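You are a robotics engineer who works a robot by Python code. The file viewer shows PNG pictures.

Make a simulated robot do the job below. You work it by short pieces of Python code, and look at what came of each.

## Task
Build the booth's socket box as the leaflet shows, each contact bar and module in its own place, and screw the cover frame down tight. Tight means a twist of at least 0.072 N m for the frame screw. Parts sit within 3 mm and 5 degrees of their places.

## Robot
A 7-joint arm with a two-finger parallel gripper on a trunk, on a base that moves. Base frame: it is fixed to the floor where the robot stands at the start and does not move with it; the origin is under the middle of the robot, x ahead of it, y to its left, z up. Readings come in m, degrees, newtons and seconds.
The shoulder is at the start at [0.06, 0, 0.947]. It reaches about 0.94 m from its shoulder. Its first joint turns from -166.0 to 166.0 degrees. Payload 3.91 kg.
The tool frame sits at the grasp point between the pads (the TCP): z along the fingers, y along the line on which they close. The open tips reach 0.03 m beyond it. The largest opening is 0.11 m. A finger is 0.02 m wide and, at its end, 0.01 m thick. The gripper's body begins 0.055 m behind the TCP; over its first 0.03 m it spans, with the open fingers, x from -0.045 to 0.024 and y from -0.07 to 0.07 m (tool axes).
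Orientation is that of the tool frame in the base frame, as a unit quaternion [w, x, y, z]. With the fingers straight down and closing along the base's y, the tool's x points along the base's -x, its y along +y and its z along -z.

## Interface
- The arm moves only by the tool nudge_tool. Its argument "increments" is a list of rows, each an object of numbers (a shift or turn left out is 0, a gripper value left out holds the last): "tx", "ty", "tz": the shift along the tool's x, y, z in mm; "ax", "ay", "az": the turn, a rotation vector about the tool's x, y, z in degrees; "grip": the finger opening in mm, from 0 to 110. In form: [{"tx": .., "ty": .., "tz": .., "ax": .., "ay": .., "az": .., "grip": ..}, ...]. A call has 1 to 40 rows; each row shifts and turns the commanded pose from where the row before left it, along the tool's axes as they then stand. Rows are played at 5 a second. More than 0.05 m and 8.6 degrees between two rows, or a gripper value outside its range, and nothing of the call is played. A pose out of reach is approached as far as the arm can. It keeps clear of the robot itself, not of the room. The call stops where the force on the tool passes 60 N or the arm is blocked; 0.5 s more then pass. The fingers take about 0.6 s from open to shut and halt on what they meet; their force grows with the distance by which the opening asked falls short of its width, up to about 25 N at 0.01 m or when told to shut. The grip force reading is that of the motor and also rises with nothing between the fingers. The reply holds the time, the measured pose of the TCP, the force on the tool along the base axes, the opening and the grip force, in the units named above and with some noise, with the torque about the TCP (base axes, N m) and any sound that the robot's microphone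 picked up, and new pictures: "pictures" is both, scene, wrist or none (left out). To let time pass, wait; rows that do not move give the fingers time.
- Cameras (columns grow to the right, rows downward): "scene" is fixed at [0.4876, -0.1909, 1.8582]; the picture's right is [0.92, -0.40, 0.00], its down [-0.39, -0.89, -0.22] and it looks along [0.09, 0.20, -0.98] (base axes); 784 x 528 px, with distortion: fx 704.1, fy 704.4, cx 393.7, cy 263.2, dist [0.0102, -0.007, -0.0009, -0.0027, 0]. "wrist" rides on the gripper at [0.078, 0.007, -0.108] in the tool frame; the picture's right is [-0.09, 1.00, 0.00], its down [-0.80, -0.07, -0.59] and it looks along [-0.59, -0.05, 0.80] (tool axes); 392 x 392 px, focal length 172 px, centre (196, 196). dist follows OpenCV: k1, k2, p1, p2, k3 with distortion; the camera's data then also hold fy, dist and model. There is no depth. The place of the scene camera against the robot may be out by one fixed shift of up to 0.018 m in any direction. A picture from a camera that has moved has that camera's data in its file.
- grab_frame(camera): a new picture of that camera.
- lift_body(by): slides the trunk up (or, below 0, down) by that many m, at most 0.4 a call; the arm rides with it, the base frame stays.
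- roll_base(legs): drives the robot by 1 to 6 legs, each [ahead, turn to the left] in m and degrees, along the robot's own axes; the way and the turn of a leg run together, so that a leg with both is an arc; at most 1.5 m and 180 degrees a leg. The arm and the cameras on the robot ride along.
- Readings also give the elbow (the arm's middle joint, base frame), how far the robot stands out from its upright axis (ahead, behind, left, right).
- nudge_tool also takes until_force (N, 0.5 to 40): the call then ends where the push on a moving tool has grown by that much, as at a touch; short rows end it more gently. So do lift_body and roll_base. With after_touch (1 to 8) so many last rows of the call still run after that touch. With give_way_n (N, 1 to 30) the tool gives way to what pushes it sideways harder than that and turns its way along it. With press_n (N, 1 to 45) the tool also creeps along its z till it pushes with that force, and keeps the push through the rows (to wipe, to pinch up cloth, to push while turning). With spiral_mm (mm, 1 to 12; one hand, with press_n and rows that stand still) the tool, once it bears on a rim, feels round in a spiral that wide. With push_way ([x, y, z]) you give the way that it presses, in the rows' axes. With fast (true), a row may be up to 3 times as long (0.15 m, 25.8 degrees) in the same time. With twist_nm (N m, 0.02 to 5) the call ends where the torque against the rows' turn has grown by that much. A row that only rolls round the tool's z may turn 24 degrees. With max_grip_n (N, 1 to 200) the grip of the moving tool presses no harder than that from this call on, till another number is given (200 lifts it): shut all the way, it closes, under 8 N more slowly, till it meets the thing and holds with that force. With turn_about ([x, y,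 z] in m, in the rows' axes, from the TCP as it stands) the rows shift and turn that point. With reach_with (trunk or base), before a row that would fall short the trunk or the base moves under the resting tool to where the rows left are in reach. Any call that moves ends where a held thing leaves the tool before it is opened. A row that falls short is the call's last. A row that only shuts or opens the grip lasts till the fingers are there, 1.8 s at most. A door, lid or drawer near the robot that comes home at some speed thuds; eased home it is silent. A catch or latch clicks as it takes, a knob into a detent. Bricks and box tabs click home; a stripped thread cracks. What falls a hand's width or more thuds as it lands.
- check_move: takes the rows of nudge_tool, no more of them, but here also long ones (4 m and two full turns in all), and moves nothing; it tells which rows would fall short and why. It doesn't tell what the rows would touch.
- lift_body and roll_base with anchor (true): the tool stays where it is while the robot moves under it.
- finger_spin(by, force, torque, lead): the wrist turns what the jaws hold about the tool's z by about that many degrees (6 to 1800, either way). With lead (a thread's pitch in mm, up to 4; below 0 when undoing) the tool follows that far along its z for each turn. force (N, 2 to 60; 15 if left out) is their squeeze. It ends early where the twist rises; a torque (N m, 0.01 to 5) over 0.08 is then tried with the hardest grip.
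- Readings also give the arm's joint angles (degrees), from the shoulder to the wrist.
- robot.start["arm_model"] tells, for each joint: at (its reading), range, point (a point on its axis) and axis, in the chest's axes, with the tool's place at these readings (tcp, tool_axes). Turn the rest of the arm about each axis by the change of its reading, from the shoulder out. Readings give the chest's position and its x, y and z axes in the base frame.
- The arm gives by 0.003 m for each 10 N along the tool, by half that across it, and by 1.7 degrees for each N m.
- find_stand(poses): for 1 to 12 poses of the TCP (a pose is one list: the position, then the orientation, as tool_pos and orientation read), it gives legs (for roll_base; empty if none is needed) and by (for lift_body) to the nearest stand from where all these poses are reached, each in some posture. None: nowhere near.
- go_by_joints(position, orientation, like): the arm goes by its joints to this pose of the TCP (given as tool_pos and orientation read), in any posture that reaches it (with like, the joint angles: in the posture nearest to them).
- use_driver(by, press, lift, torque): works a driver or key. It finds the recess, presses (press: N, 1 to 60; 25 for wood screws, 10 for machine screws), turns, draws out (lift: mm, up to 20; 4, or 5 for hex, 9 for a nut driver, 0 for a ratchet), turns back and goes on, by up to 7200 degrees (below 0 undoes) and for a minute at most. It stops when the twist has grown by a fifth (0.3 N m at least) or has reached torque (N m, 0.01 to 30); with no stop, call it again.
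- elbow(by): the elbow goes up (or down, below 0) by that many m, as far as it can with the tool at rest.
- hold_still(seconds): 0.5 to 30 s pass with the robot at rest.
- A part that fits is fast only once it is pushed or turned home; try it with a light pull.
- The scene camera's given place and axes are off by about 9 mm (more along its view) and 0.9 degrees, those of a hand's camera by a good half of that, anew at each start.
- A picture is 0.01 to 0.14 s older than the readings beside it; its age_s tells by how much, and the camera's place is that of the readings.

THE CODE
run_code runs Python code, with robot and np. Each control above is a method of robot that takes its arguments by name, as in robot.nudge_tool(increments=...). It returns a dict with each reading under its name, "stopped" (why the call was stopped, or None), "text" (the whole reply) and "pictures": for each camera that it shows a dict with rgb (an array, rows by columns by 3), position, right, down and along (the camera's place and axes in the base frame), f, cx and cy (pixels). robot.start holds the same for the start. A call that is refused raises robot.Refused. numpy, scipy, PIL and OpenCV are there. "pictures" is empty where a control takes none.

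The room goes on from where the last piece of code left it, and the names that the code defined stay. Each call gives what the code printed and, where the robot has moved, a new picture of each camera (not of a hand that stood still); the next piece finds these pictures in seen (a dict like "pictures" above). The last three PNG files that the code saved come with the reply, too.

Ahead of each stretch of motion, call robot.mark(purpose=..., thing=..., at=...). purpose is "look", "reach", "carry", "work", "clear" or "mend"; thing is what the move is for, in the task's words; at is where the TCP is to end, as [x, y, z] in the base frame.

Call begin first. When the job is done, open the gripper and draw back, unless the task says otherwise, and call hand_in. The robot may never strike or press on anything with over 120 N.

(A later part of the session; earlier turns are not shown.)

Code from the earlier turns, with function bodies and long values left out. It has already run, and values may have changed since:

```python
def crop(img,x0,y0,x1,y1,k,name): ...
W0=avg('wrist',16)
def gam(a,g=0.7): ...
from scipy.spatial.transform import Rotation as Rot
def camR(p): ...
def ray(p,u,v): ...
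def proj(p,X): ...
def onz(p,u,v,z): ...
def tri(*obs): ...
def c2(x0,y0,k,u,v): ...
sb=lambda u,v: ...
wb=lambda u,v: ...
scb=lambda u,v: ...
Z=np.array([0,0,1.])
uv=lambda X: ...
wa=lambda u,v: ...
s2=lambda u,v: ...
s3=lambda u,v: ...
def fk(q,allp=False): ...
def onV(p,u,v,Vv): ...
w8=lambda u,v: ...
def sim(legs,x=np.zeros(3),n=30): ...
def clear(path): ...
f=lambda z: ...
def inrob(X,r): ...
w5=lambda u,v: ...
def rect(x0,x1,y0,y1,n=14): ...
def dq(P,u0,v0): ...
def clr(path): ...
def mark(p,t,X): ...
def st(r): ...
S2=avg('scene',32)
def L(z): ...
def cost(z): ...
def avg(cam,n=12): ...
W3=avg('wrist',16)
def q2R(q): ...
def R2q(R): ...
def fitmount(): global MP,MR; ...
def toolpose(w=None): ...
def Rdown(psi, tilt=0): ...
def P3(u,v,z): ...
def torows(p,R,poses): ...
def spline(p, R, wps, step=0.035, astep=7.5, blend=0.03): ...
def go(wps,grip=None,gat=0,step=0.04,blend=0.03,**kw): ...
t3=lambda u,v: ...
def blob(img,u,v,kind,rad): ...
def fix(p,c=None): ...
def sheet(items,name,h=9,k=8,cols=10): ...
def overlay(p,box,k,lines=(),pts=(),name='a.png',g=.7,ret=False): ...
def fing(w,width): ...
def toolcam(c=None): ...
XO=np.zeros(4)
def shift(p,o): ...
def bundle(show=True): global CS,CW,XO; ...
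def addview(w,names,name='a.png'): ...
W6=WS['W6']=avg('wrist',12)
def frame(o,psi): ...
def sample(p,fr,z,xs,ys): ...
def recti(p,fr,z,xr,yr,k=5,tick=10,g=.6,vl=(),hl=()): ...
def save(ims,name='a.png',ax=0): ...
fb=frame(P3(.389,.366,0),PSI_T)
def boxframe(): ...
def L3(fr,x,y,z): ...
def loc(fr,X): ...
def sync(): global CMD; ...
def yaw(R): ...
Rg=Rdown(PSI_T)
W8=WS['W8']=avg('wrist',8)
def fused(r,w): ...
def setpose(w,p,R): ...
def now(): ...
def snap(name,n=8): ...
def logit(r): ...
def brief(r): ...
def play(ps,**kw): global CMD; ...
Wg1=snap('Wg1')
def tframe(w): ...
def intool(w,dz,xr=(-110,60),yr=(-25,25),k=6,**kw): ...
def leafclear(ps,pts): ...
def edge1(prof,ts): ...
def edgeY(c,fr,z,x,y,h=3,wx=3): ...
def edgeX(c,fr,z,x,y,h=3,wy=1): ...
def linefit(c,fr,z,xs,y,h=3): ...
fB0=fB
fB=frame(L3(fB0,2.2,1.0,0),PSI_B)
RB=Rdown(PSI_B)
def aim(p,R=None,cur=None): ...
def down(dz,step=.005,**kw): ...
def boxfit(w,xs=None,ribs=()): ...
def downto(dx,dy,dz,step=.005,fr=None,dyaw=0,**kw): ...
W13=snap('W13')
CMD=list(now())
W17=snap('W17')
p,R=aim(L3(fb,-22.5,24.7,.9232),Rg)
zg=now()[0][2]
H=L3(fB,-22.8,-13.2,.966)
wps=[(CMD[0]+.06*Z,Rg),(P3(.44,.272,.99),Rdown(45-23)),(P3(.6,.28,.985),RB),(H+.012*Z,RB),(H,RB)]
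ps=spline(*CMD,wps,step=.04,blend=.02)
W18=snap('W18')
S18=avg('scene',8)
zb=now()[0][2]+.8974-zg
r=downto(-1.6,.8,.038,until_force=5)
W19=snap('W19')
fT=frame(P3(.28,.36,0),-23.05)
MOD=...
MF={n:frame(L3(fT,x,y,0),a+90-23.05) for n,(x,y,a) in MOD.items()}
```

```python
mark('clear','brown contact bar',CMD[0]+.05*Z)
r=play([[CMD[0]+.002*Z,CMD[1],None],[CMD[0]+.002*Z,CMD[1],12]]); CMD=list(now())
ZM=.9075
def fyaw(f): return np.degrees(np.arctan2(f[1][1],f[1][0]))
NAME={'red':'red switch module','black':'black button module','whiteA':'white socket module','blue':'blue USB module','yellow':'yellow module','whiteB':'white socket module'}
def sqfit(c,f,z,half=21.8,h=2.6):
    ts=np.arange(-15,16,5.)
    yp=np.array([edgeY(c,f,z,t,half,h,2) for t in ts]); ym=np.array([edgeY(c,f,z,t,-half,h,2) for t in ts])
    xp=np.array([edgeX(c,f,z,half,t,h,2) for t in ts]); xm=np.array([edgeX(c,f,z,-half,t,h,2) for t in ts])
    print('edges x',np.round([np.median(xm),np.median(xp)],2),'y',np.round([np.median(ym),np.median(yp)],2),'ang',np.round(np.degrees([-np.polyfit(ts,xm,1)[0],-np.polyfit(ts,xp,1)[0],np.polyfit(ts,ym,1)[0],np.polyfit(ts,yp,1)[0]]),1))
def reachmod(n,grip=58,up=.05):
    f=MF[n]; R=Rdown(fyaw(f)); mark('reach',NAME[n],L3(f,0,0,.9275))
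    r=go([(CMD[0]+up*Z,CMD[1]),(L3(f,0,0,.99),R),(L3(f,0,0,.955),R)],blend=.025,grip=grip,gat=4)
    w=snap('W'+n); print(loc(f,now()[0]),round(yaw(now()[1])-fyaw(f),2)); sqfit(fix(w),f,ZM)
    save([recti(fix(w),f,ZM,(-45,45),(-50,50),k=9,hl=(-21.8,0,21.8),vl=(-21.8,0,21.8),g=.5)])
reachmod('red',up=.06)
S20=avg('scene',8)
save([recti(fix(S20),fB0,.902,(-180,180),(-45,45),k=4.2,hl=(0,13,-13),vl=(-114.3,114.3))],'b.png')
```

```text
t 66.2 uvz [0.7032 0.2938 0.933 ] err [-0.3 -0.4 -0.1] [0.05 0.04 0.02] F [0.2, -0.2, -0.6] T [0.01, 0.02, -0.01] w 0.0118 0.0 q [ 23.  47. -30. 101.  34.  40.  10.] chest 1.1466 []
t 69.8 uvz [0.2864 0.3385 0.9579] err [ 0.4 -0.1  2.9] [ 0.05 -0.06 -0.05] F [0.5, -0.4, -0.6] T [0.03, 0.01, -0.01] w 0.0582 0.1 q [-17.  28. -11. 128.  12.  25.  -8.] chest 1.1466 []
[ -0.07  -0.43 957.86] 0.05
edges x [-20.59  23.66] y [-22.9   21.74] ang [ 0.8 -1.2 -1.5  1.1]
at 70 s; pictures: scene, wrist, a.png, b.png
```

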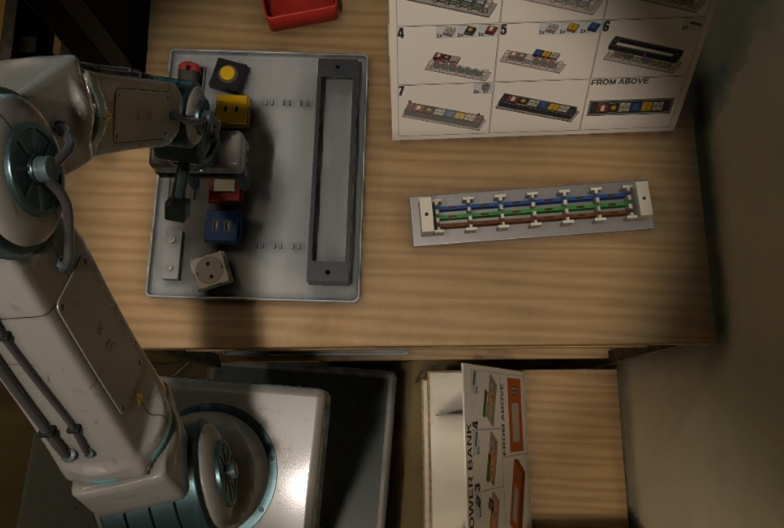

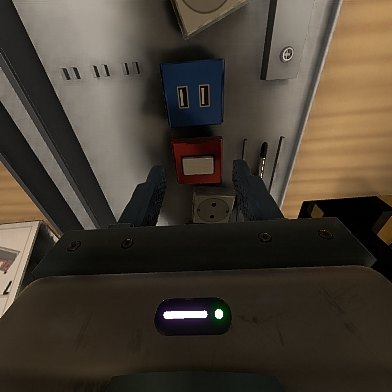

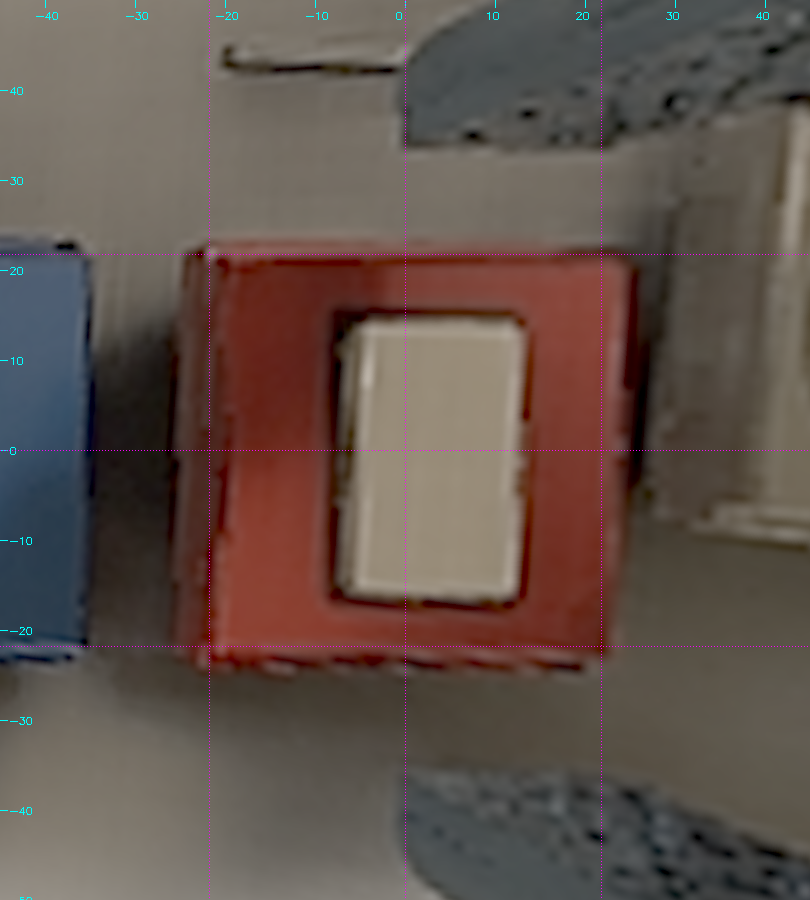

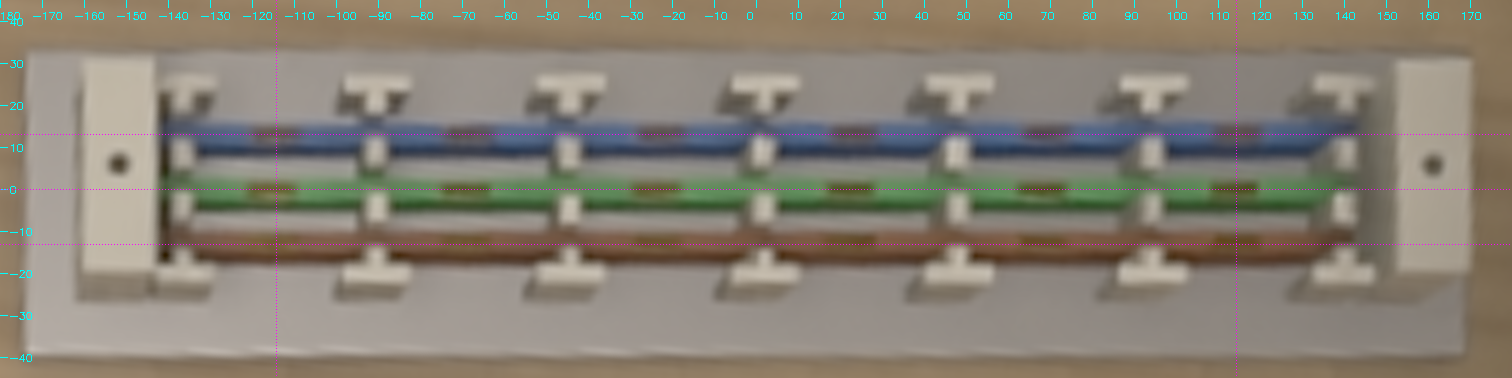

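```python
PIT=45.7
def pick(n,dx,dy,da,z=.928):
    global zg
    f=MF[n]; p,R=aim(L3(f,dx,dy,z),Rdown(fyaw(f)+da))
    r=play([[p+.02*Z,R,None],[p+.01*Z,R,None],[p+.003*Z,R,None],[p,R,None],[p,R,None],[p,R,0],[p,R,None]]); print(loc(f,now()[0])); zg=now()[0][2]
    assert .04<r['gripper_width']<.055
def carry(n,i,z=.972):
    x=(i-2.5)*PIT; H=L3(fB,x,0,z); mark('carry',NAME[n],L3(fB,x,0,.945))
    r=go([(CMD[0]+.062*Z,CMD[1]),(L3(fB,x,0,.995),RB),(H,RB)],blend=.02)
def tc(w):
    c=toolcam(); F=np.diag([-1.,1,-1]); c={k_:(F@v if k_ in('position','right','down','along') else v) for k_,v in c.items()}; c['rgb']=w['rgb']; return c
F0=frame([0,0,0],0)
pick('red',1.6,-.8,-.5)
carry('red',0,.978)
W21=snap('W21'); boxfit(W21); sqfit(tc(W21),F0,ZM-zg)
save([recti(tc(W21),F0,ZM-zg,(-45,45),(-40,40),k=8,hl=(-21.8,0,21.8),vl=(-21.8,0,21.8),g=.5),recti(fix(W21),fB,.922,(-180,-90),(-40,40),k=8,hl=(-25,0,25),vl=(-153.2,),g=.8)],ax=1)
```

```text
t 71.9 uvz [0.286  0.3415 0.9275] err [-0.4  1.3  2.3] [0.1  0.28 0.  ] F [0.4, -0.5, 0.8] T [-0.01, 0.03, -0.02] w 0.0483 24.8 q [-15.  33.  -9. 128.  14.  21.  -8.] chest 1.1466 ['mean force: [-0.06, -0.13, 0.12]']
[  2.94   0.08 927.48]
t 75.4 uvz [0.6123 0.2991 0.9794] err [0.2 0.2 1.4] [0.13 0.06 0.14] F [0.0, -0.4, 0.2] T [-0.04, 0.0, 0.01] w 0.0483 24.8 q [ 10.  36. -34. 113.  31.  40.  18.] chest 1.1476 []
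box dy 0.26 dyaw -0.37 width 72.63 0.16072464599342595 0.05875685893890292 dx [] tool [-114.08    0.18  979.35] -0.14
edges x [-23.26  21.33] y [-22.91  23.3 ] ang [-1.3 -0.9 -2.4  2.6]
at 75 s; pictures: scene, wrist, a.png
```

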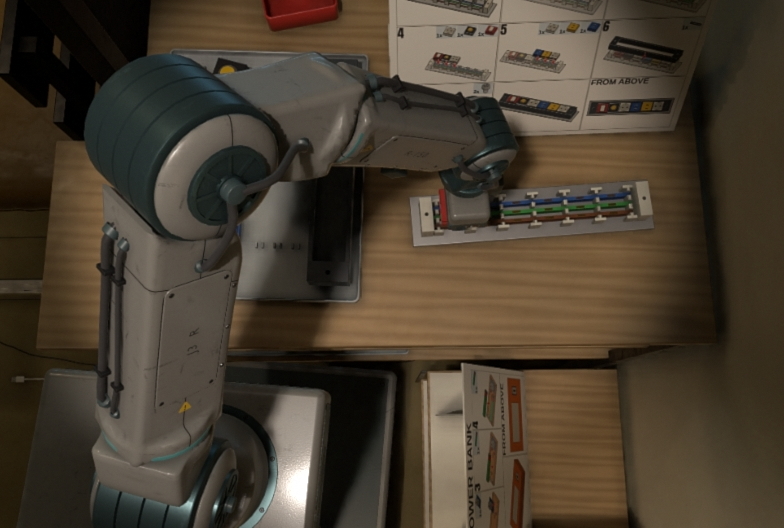

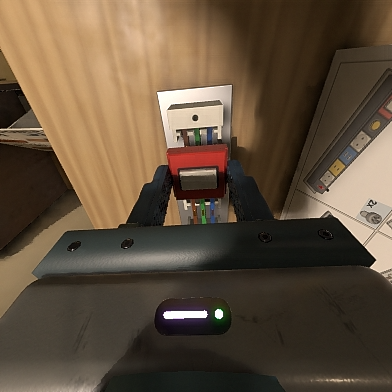

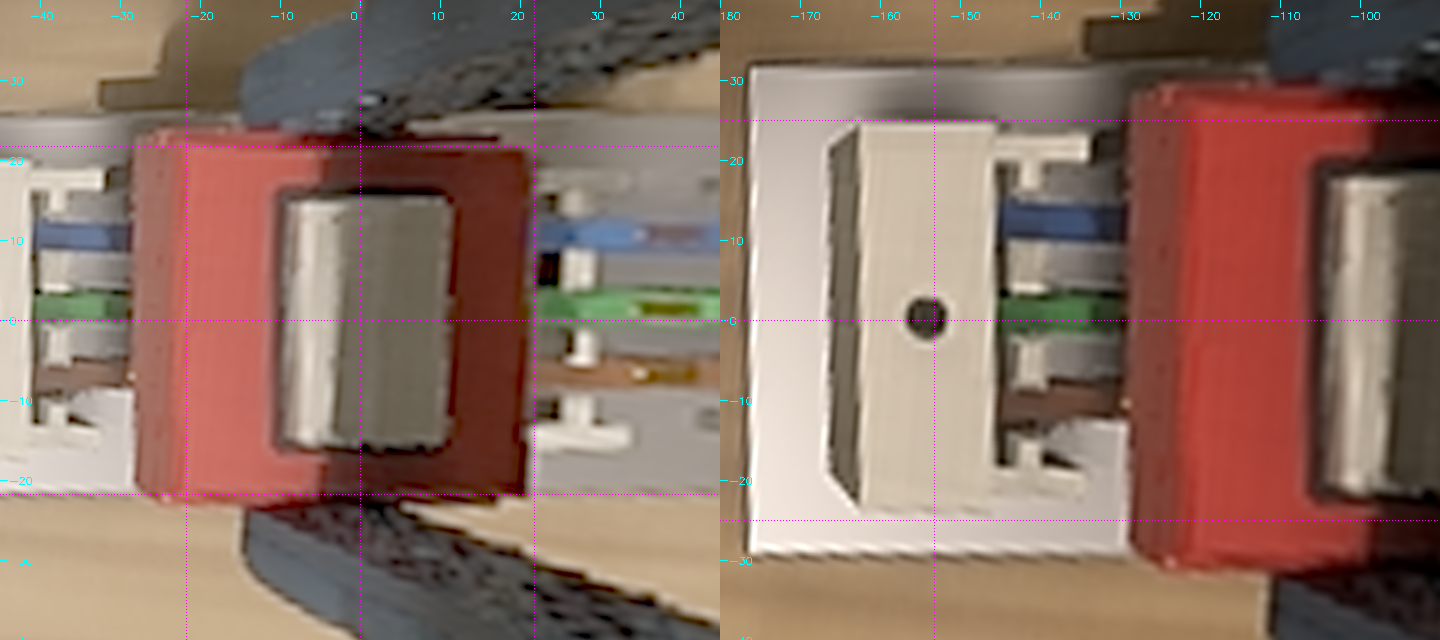

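```python
PIT=45.9
def lower(dx,dy,dyaw=0,zend=.940,F=6):
    z0=now()[0][2]; p=CMD[0]+(dx*fB[1]+dy*fB[2])/1000; R=Rot.from_euler('z',dyaw,degrees=True).as_matrix()@CMD[1]
    dz=z0-zend; n=int(np.ceil(dz/.005))
    r=play([[p-Z*dz*(i+1)/n,R,None] for i in range(n)],until_force=F); print(loc(fB,now()[0])); return r
r=lower(-.1,.1)
W22=snap('W22'); boxfit(W22)
def showmod(w,i):
    x=(i-2.5)*PIT
    save([recti(tc(w),F0,ZM-zg,(-45,45),(-40,40),k=7,hl=(-21.8,0,21.8),vl=(-21.8,0,21.8),g=.5),recti(fix(w),fB,.9235,(x-85,x+35),(-40,40),k=7,hl=(-21.8,0,21.8),vl=(x-21.8,x,x+21.8,x-PIT),g=.7)],ax=1)
showmod(W22,0)
```

```text
t 77.7 uvz [0.6124 0.2994 0.9452] err [0. 0. 0.] [0. 0. 0.] F [0.8, -0.8, 1.6] T [0.05, -0.02, 0.0] w 0.0483 24.9 q [ 13.  40. -30. 114.  34.  35.  15.] chest 1.1475 ["stopped in row 8: the force on the tool changed by as much as was asked; the commanded pose now lies on the row's line, as far along as the tool got"]
[-113.92    0.4   945.24]
box dy 0.58 dyaw -0.05 width 72.90 0.20002971755916477 0.03382798215208638 dx [] tool [-113.92    0.4   945.24] -0.09
at 78 s; pictures: scene, wrist, a.png
```

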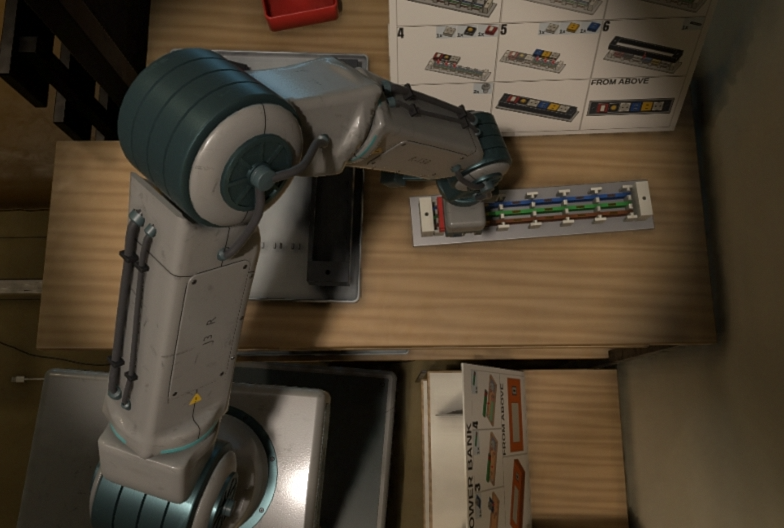

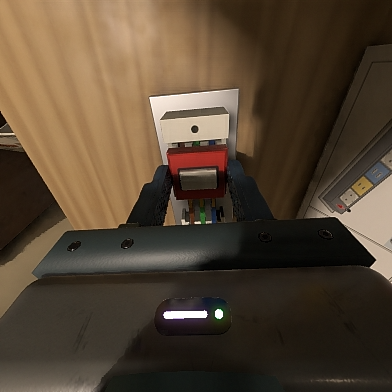

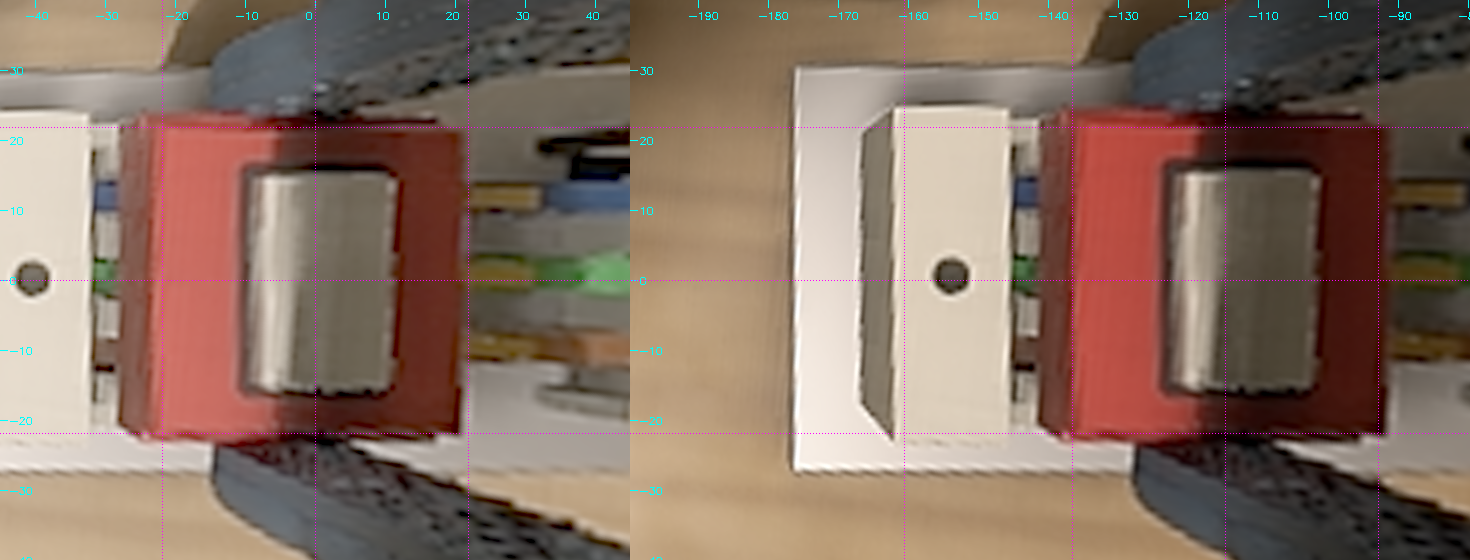

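```python
mark('work',NAME['red'],now()[0])
p0=CMD[0].copy()
r=play([[p0-.003*Z,CMD[1],None],[p0-.006*Z,CMD[1],None],[p0-.007*Z,CMD[1],None]]); print(loc(fB,now()[0]))
W23=snap('W23'); showmod(W23,0)
```

```text
t 78.5 uvz [0.6125 0.299  0.945 ] err [ 0.  -0.3  6.8] [-0.01  0.04 -0.05] F [-2.1, -0.3, 18.9] T [-0.03, 0.15, -0.03] w 0.0483 24.8 q [ 13.  40. -30. 114.  34.  36.  15.] chest 1.1477 []
[-113.9     0.06  945.03]
at 79 s; pictures: scene, wrist, a.png
```

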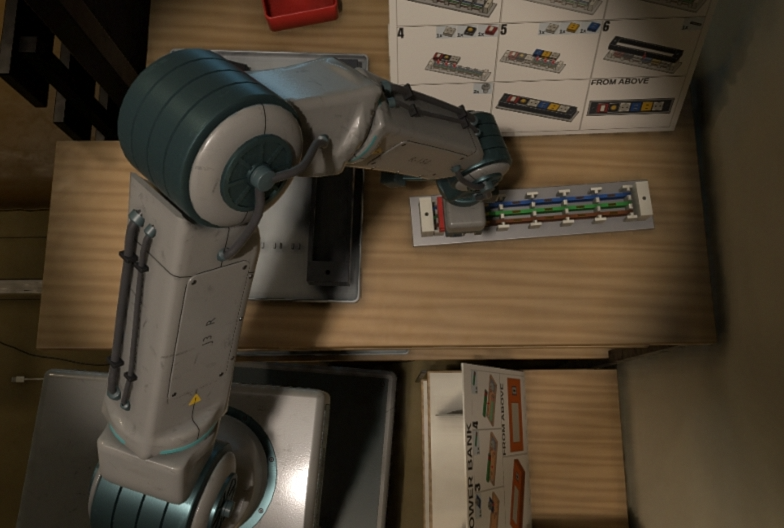

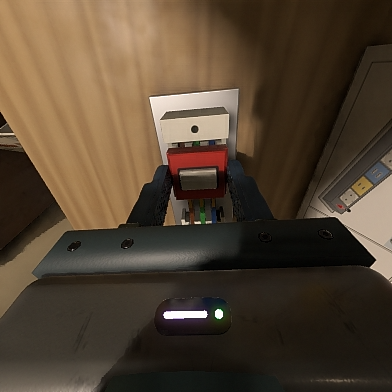

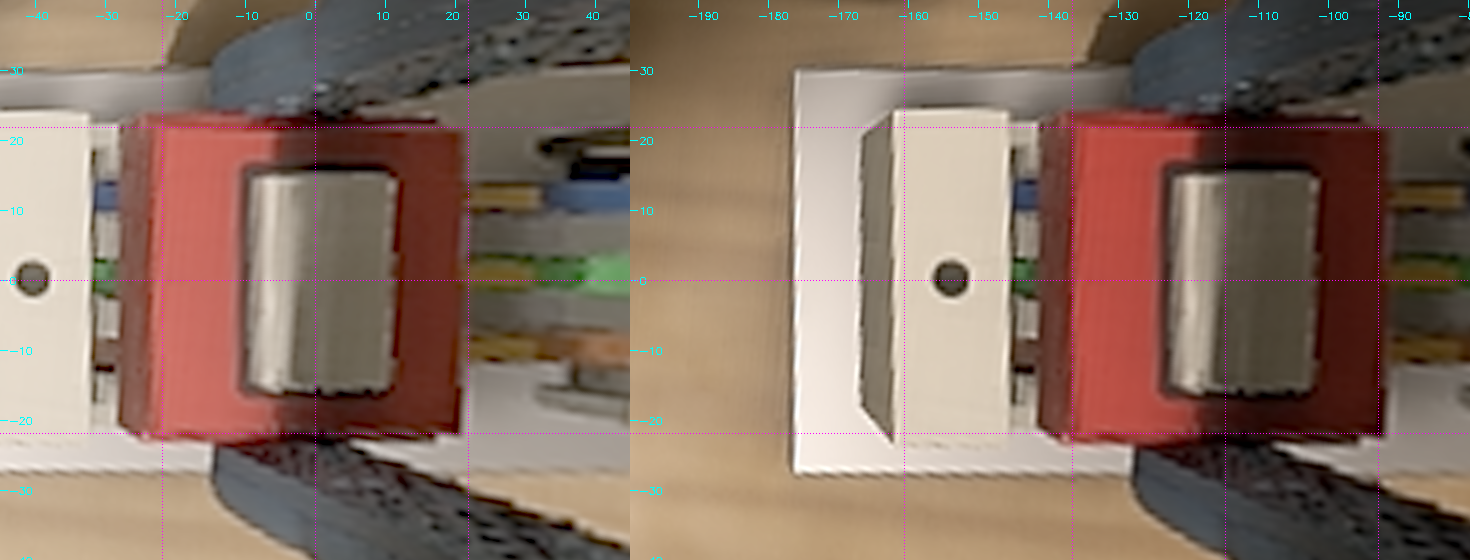

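```python
def release(n,p0,g=55):
    global CMD
    mark('clear',NAME[n],p0+.045*Z)
    r=play([[p0,CMD[1],None],[p0,CMD[1],g]] if np.linalg.norm(p0-CMD[0])>.002 else [[p0,CMD[1],g]]); CMD=list(now())
release('red',p0)
reachmod('black',grip=55,up=.05)
S21=avg('scene',8)
def showbox(S,z=.925,name='b.png'): save([recti(fix(S),fB0,z,(-180,180),(-45,45),k=4.2,hl=(0,21.8,-21.8),vl=(np.arange(6)-2.5)*45.75)],name)
showbox(S21)
```

```text
t 79.2 uvz [0.6121 0.2979 0.9427] err [-0.3 -1.4 -2.5] [ 0.03  0.13 -0.03] F [0.4, 0.0, 0.3] T [-0.01, 0.01, -0.03] w 0.0553 0.0 q [ 13.  40. -30. 114.  34.  35.  15.] chest 1.1462 []
t 82.5 uvz [0.2797 0.5106 0.9563] err [-1.  -0.   1.3] [-0.04  0.03 -0.26] F [0.0, -1.1, -0.2] T [-0.02, 0.02, -0.01] w 0.0553 0.0 q [-18.  46. -15.  93.  16.  44.   6.] chest 1.1492 []
[ -0.3    1.   956.33] 0.26
edges x [-23.86  23.93] y [-23.77  21.88] ang [-1.5 -2.   0.1  1.7]
at 83 s; pictures: scene, wrist, a.png, b.png
```

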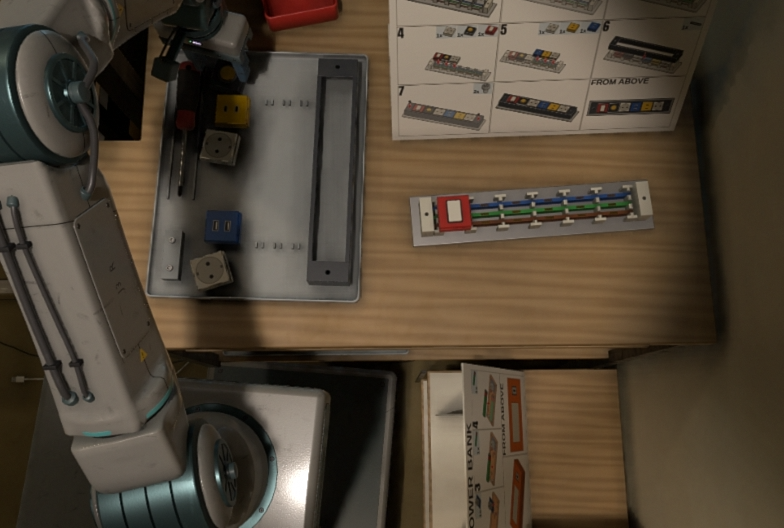

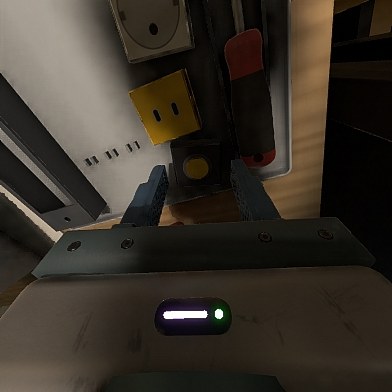

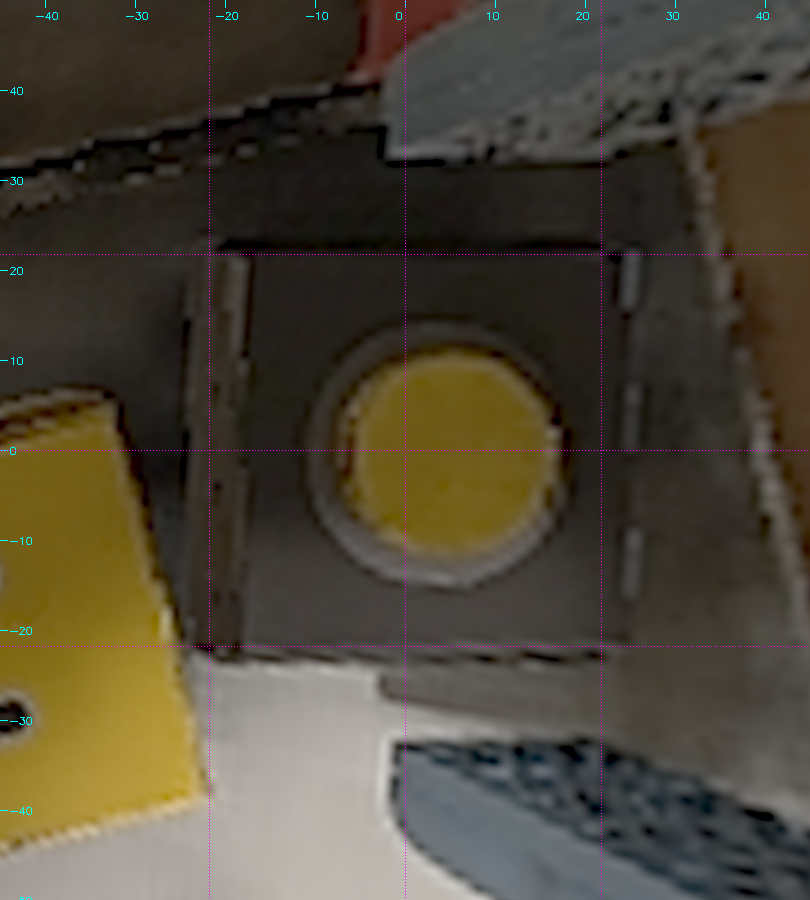

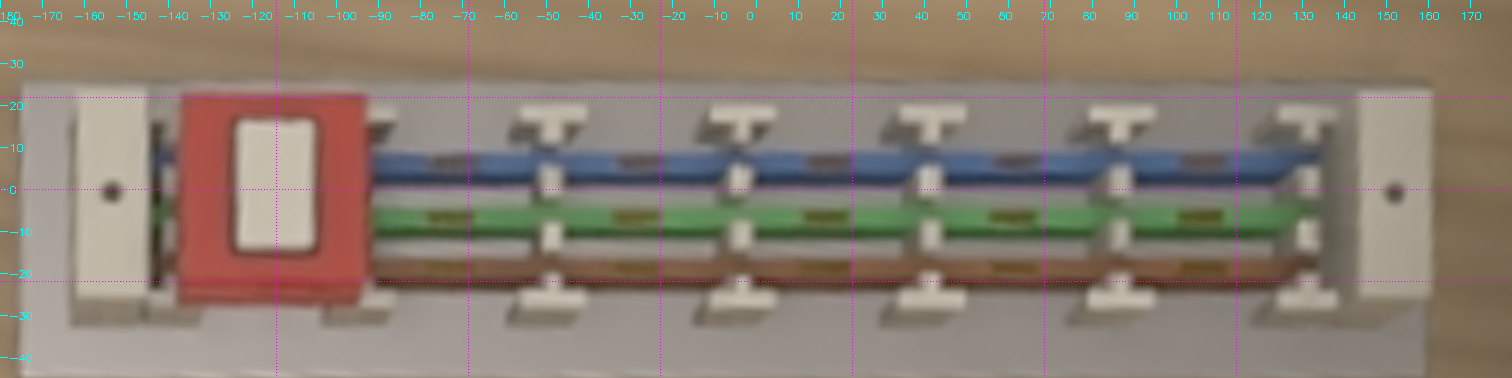

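```python
pick('black',3.4,-1.0,-1.0,z=.9285)
carry('black',1,.978)
def hovermod(i):
    w=snap('Wh%d'%i); x=(i-2.5)*PIT; boxfit(w); sqfit(tc(w),F0,ZM-zg)
    save([recti(tc(w),F0,ZM-zg,(-40,40),(-35,35),k=7,hl=(-21.8,0,21.8),vl=(-21.8,0,21.8),g=.5),recti(fix(w),fB,.925,(x-100,x+5),(-35,35),k=7,hl=(-21.8,0,21.8),vl=(x-PIT-22,x-PIT,x-PIT+22),g=.7)],ax=1)
    save([recti(fix(w),fB,.911,(x-20,x+100),(-35,35),k=7,hl=(-24.1,0,24.1),vl=[x+PIT*a+d for a in (.5,1.5) for d in (-8,8)],g=.6)],'b.png')
    return w
W24=hovermod(1)
```

```text
t 84.3 uvz [0.282  0.5131 0.9283] err [-1.7 -0.5  1.1] [-0.15 -0.03 -0.26] F [0.6, 0.5, 0.9] T [0.0, 0.05, -0.01] w 0.048 25.2 q [-17.  49. -14.  92.  17.  41.   7.] chest 1.1492 ['mean force: [0.07, -0.24, 0.26]']
[  2.78  -0.54 928.26]
t 87.7 uvz [0.6552 0.303  0.9817] err [-2.2  0.5  3.7] [ 0.05 -0.17 -0.23] F [0.3, 0.9, -0.3] T [0.01, 0.02, 0.0] w 0.048 25.2 q [ 16.  39. -33. 107.  30.  43.  16.] chest 1.1487 []
box dy -0.18 dyaw -0.02 width 72.83 0.18175719775577903 0.021467378822059402 dx [] tool [-71.01   0.69 981.66] 0.23
edges x [-21.25  22.04] y [-22.88  23.72] ang [ 2.5  0.3 -0.3  2.2]
at 88 s; pictures: scene, wrist, a.png, b.png
```

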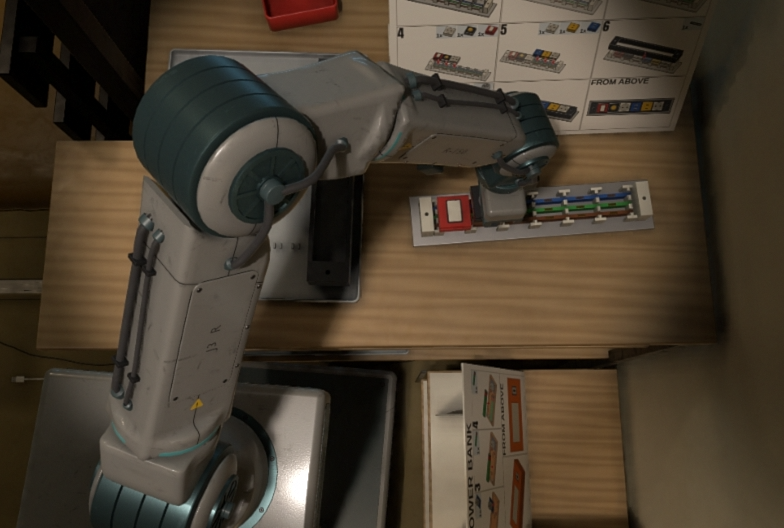

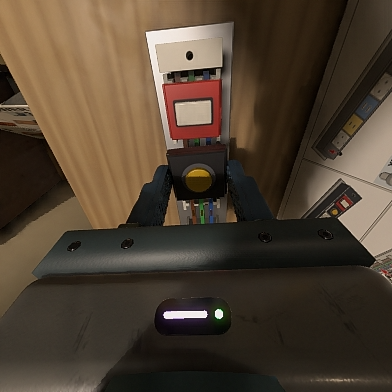

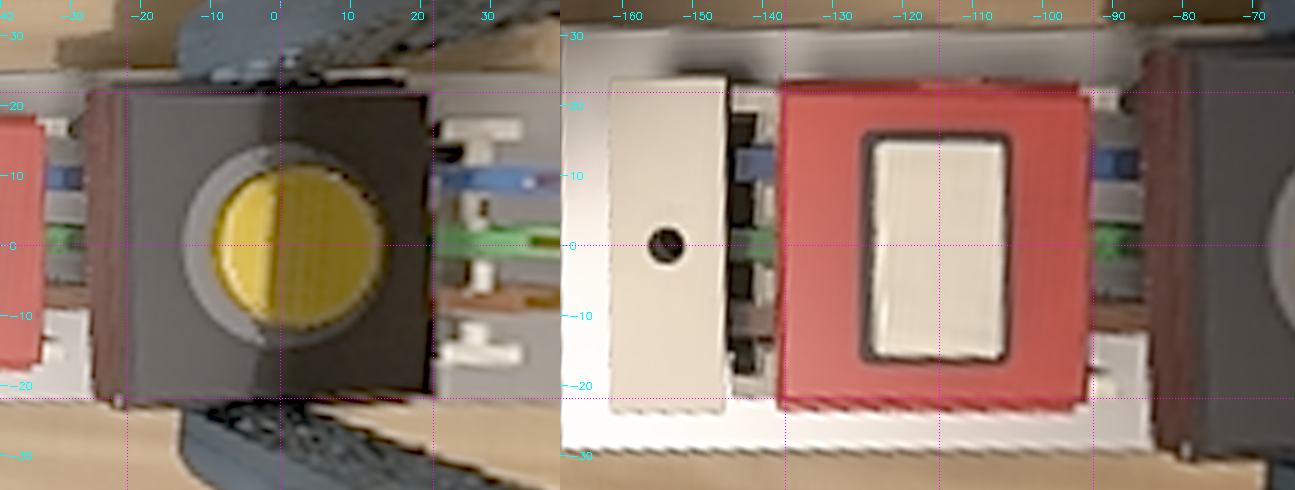

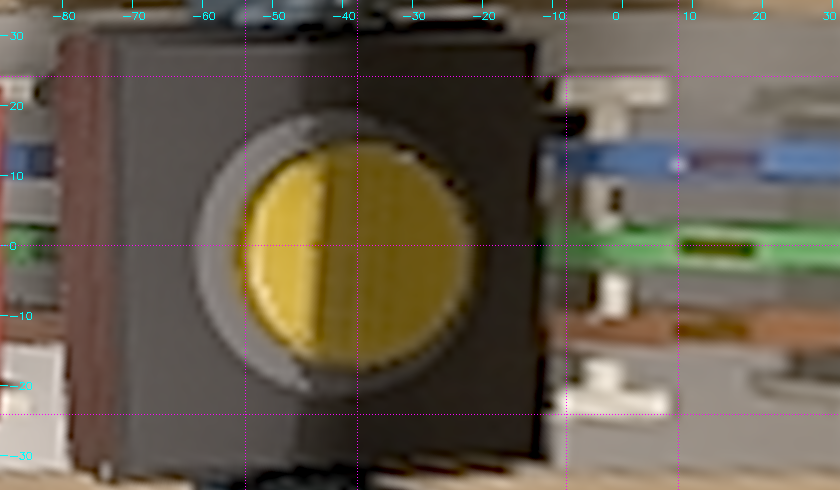

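```python
r=lower(1.6,-.7,-1.3,F=8)
W25=snap('W25'); boxfit(W25)
def showmod(w,i):
    x=(i-2.5)*PIT
    save([recti(fix(w),fB,.925,(x-95,x+35),(-40,40),k=8,hl=(-21.8,0,21.8),vl=(x-21.8,x,x+21.8,x-PIT),g=.6)],ax=1); print('top z',now()[0][2]+ZM-zg)
showmod(W25,1)
```

```text
t 90.2 uvz [0.6578 0.3024 0.945 ] err [0. 0. 0.] [0. 0. 0.] F [-0.1, -0.4, 1.7] T [0.03, 0.07, 0.04] w 0.048 24.6 q [ 18.  43. -30. 107.  33.  39.  14.] chest 1.1467 ["stopped in row 9: the force on the tool changed by as much as was asked; the commanded pose now lies on the row's line, as far along as the tool got"]
[-68.38  -0.08 944.97]
box dy -0.27 dyaw -0.01 width 72.62 0.1219934406756309 0.02404267466681631 dx [] tool [-68.38  -0.08 944.97] -0.9
top z 0.9242167493934619
at 90 s; pictures: scene, wrist, a.png
```

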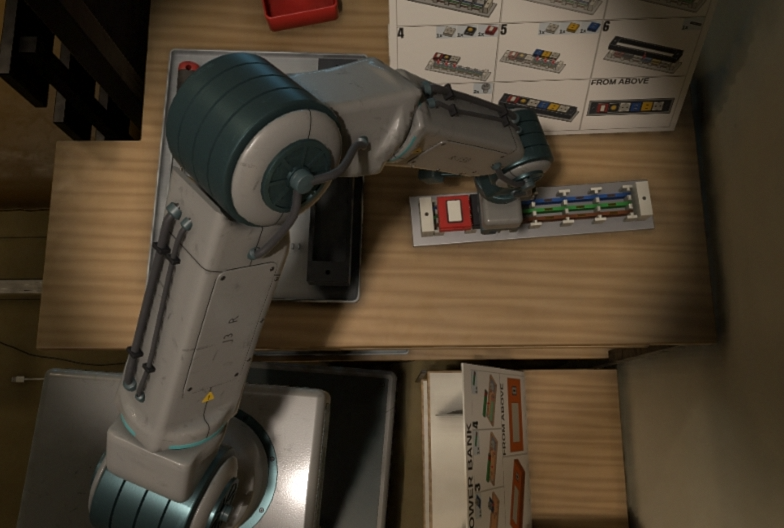

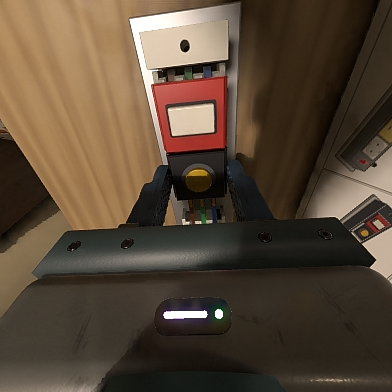

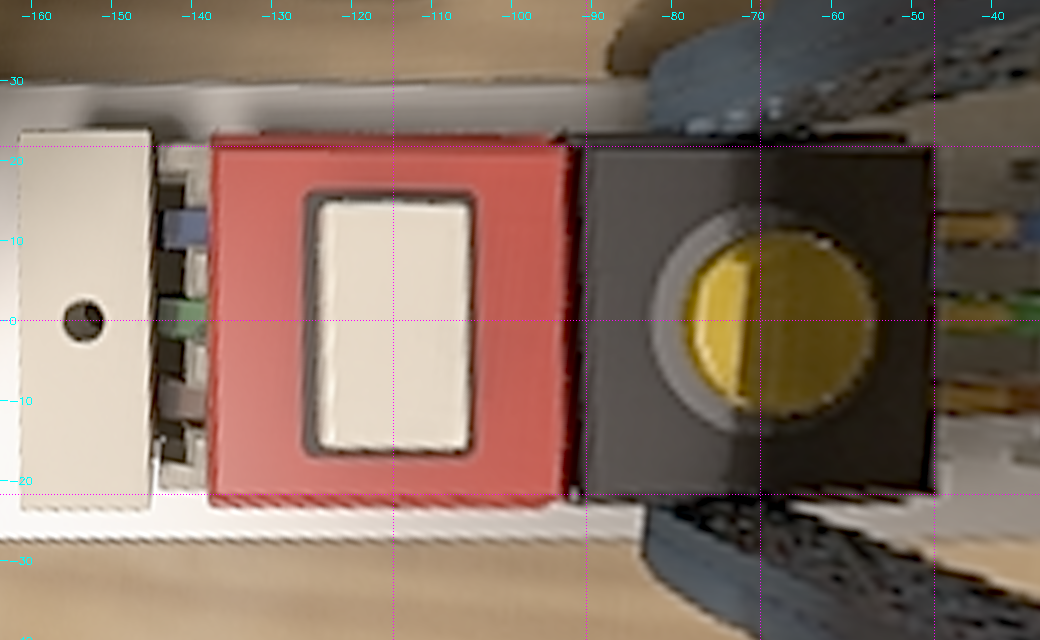

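```python
release('black',CMD[0]+.0005*Z)
reachmod('whiteA',grip=58,up=.05)
showbox(avg('scene',8))
```

```text
t 90.8 uvz [0.6573 0.303  0.9442] err [-0.6  0.6 -1.3] [-0.01  0.12  0.31] F [0.3, 0.5, 0.3] T [0.02, -0.02, -0.02] w 0.0554 0.0 q [ 18.  43. -30. 107.  33.  39.  15.] chest 1.1468 []
t 94.2 uvz [0.2747 0.399  0.957 ] err [ 1.2 -1.2  2. ] [-0.02 -0.05  0.15] F [0.2, -0.3, 0.3] T [0.0, -0.01, 0.0] w 0.0584 0.0 q [-19.  34. -13. 117.  14.  31.   1.] chest 1.1493 []
[ -0.99  -1.36 956.99] -0.15
edges x [-21.44  23.21] y [-22.1   21.89] ang [-1.9  0.2 -1.1  0.8]
at 94 s; pictures: scene, wrist, a.png, b.png
```

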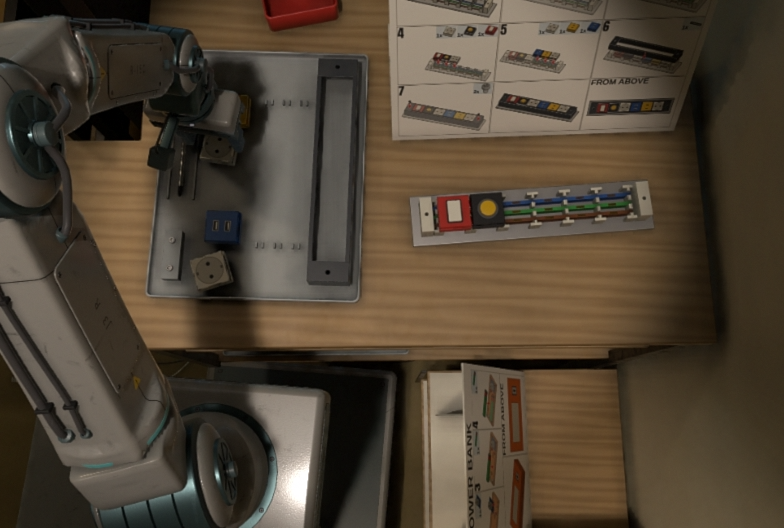

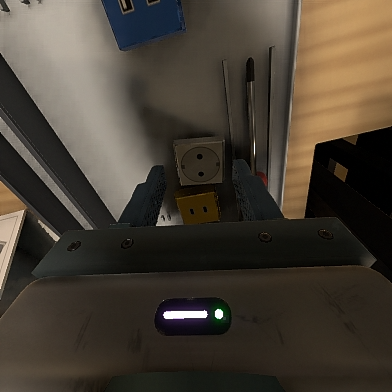

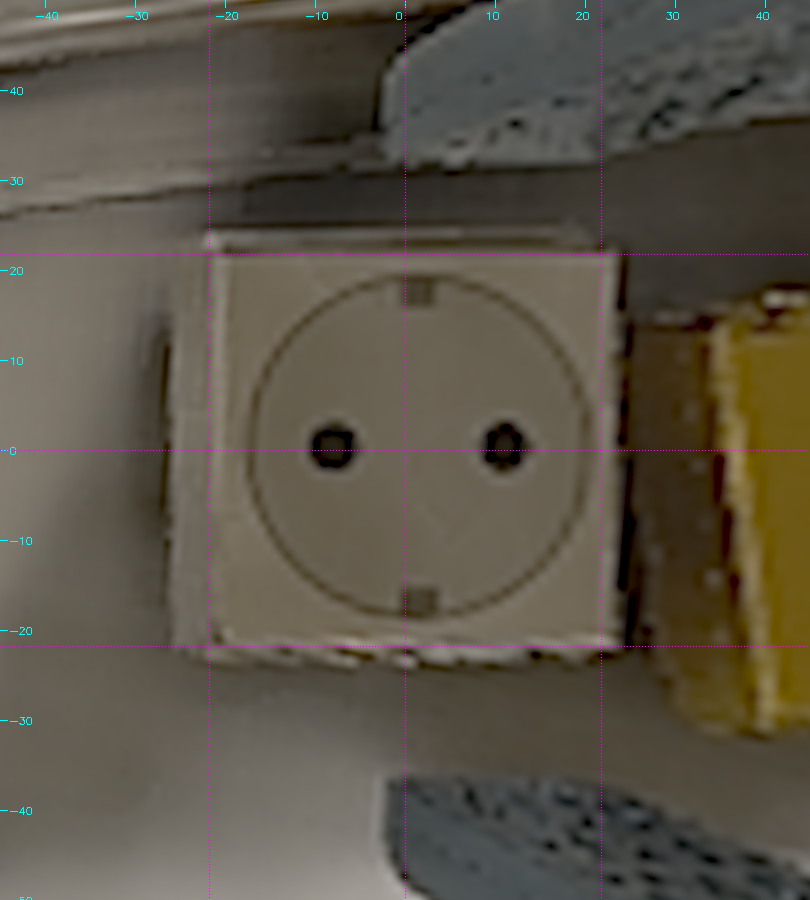

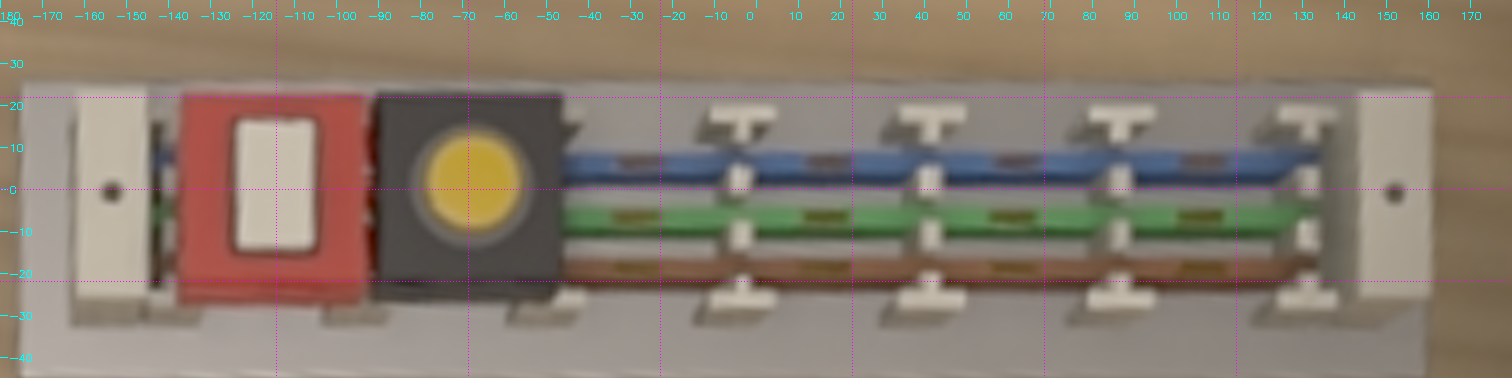

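```python
pick('whiteA',1.3,.4,0,z=.9285)
carry('whiteA',2,.975)
W26=hovermod(2)
```

```text
t 96.3 uvz [0.272  0.4022 0.9283] err [-0.1 -0.5  1.8] [ 0.11 -0.08 -0.16] F [0.7, -1.0, 0.7] T [0.02, -0.02, 0.02] w 0.048 25.0 q [-18.  38. -11. 116.  14.  28.   0.] chest 1.1493 ['mean force: [0.04, 0.13, 0.12]']
[  1.76   1.79 928.35]
t 99.9 uvz [0.703  0.3052 0.9757] err [-0.2 -0.8  0.7] [0.16 0.16 0.01] F [-0.2, 0.6, -0.6] T [-0.01, 0.0, 0.01] w 0.048 25.2 q [ 21.  44. -32.  99.  30.  46.  14.] chest 1.1488 []
box dy 0.49 dyaw -0.28 width 72.67 0.17712475040703168 0.03661233373909312 dx [] tool [-23.19  -0.83 975.73] -0.01
edges x [-23.29  21.7 ] y [-22.66  21.82] ang [-0.3 -1.4 -0.4  1.3]
at 100 s; pictures: scene, wrist, a.png, b.png
```

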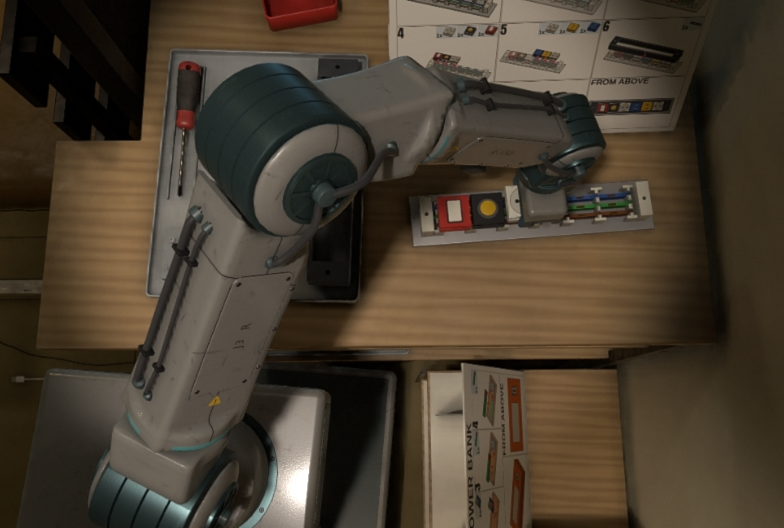

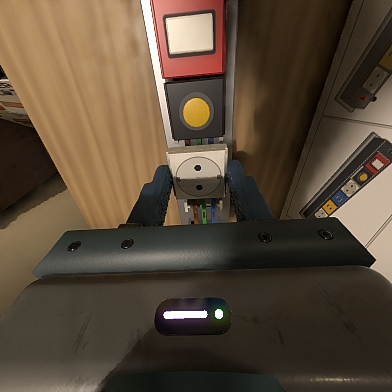

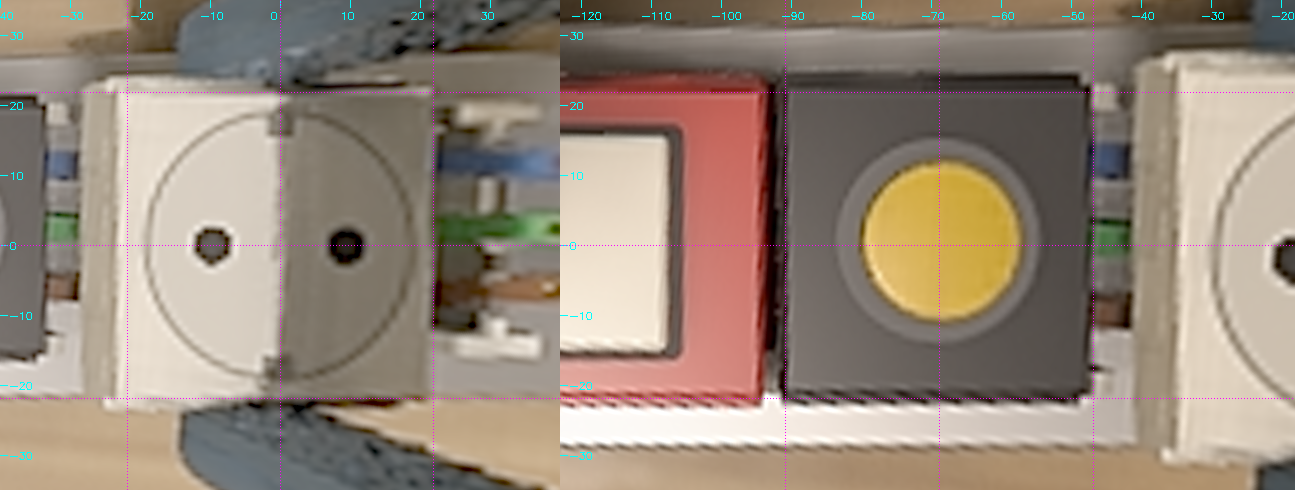

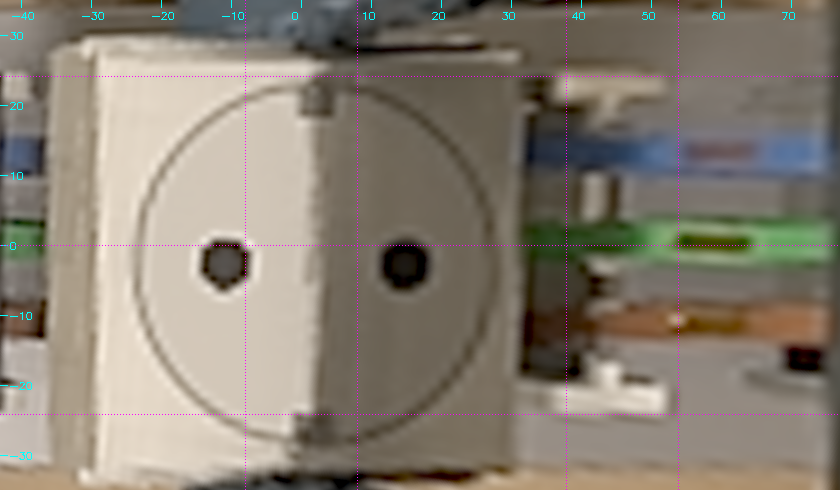

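```python
r=lower(-.2,1.0,0,F=8)
W27=snap('W27'); showmod(W27,2)
import shutil; shutil.copy('a.png','c.png')
assert now()[0][2]+ZM-zg<.9265
release('whiteA',CMD[0]+.0005*Z)
reachmod('blue',grip=58,up=.05)
showbox(avg('scene',8))
```

```text
t 102.2 uvz [0.7033 0.3065 0.9457] err [0. 0. 0.] [0. 0. 0.] F [-0.3, 0.2, 0.8] T [-0.01, -0.02, -0.03] w 0.048 25.1 q [ 23.  47. -30.  99.  32.  43.  13.] chest 1.1488 ["stopped in row 8: the force on the tool changed by as much as was asked; the commanded pose now lies on the row's line, as far along as the tool got"]
[-22.79   0.38 945.71]
top z 0.9248628768478835
t 102.8 uvz [0.7036 0.3069 0.9466] err [0.3 0.5 0.4] [-0.01  0.02 -0.06] F [-0.3, -0.1, 0.6] T [0.05, 0.03, 0.01] w 0.0554 0.0 q [ 22.  47. -30.  99.  32.  43.  13.] chest 1.1488 []
t 106.2 uvz [0.2838 0.2814 0.9537] err [-0.2  1.  -1.3] [ 0.15 -0.13  0.07] F [0.8, -0.3, 0.6] T [0.01, 0.04, 0.0] w 0.0583 0.1 q [-16.  24.  -8. 139.  10.  18.  -4.] chest 1.1488 []
[  0.97   0.24 953.75] -0.07
edges x [-20.83  22.43] y [-22.87  23.02] ang [ 0.2 -0.7 -2.4 -1.3]
at 106 s; pictures: scene, wrist, c.png, a.png, b.png
```

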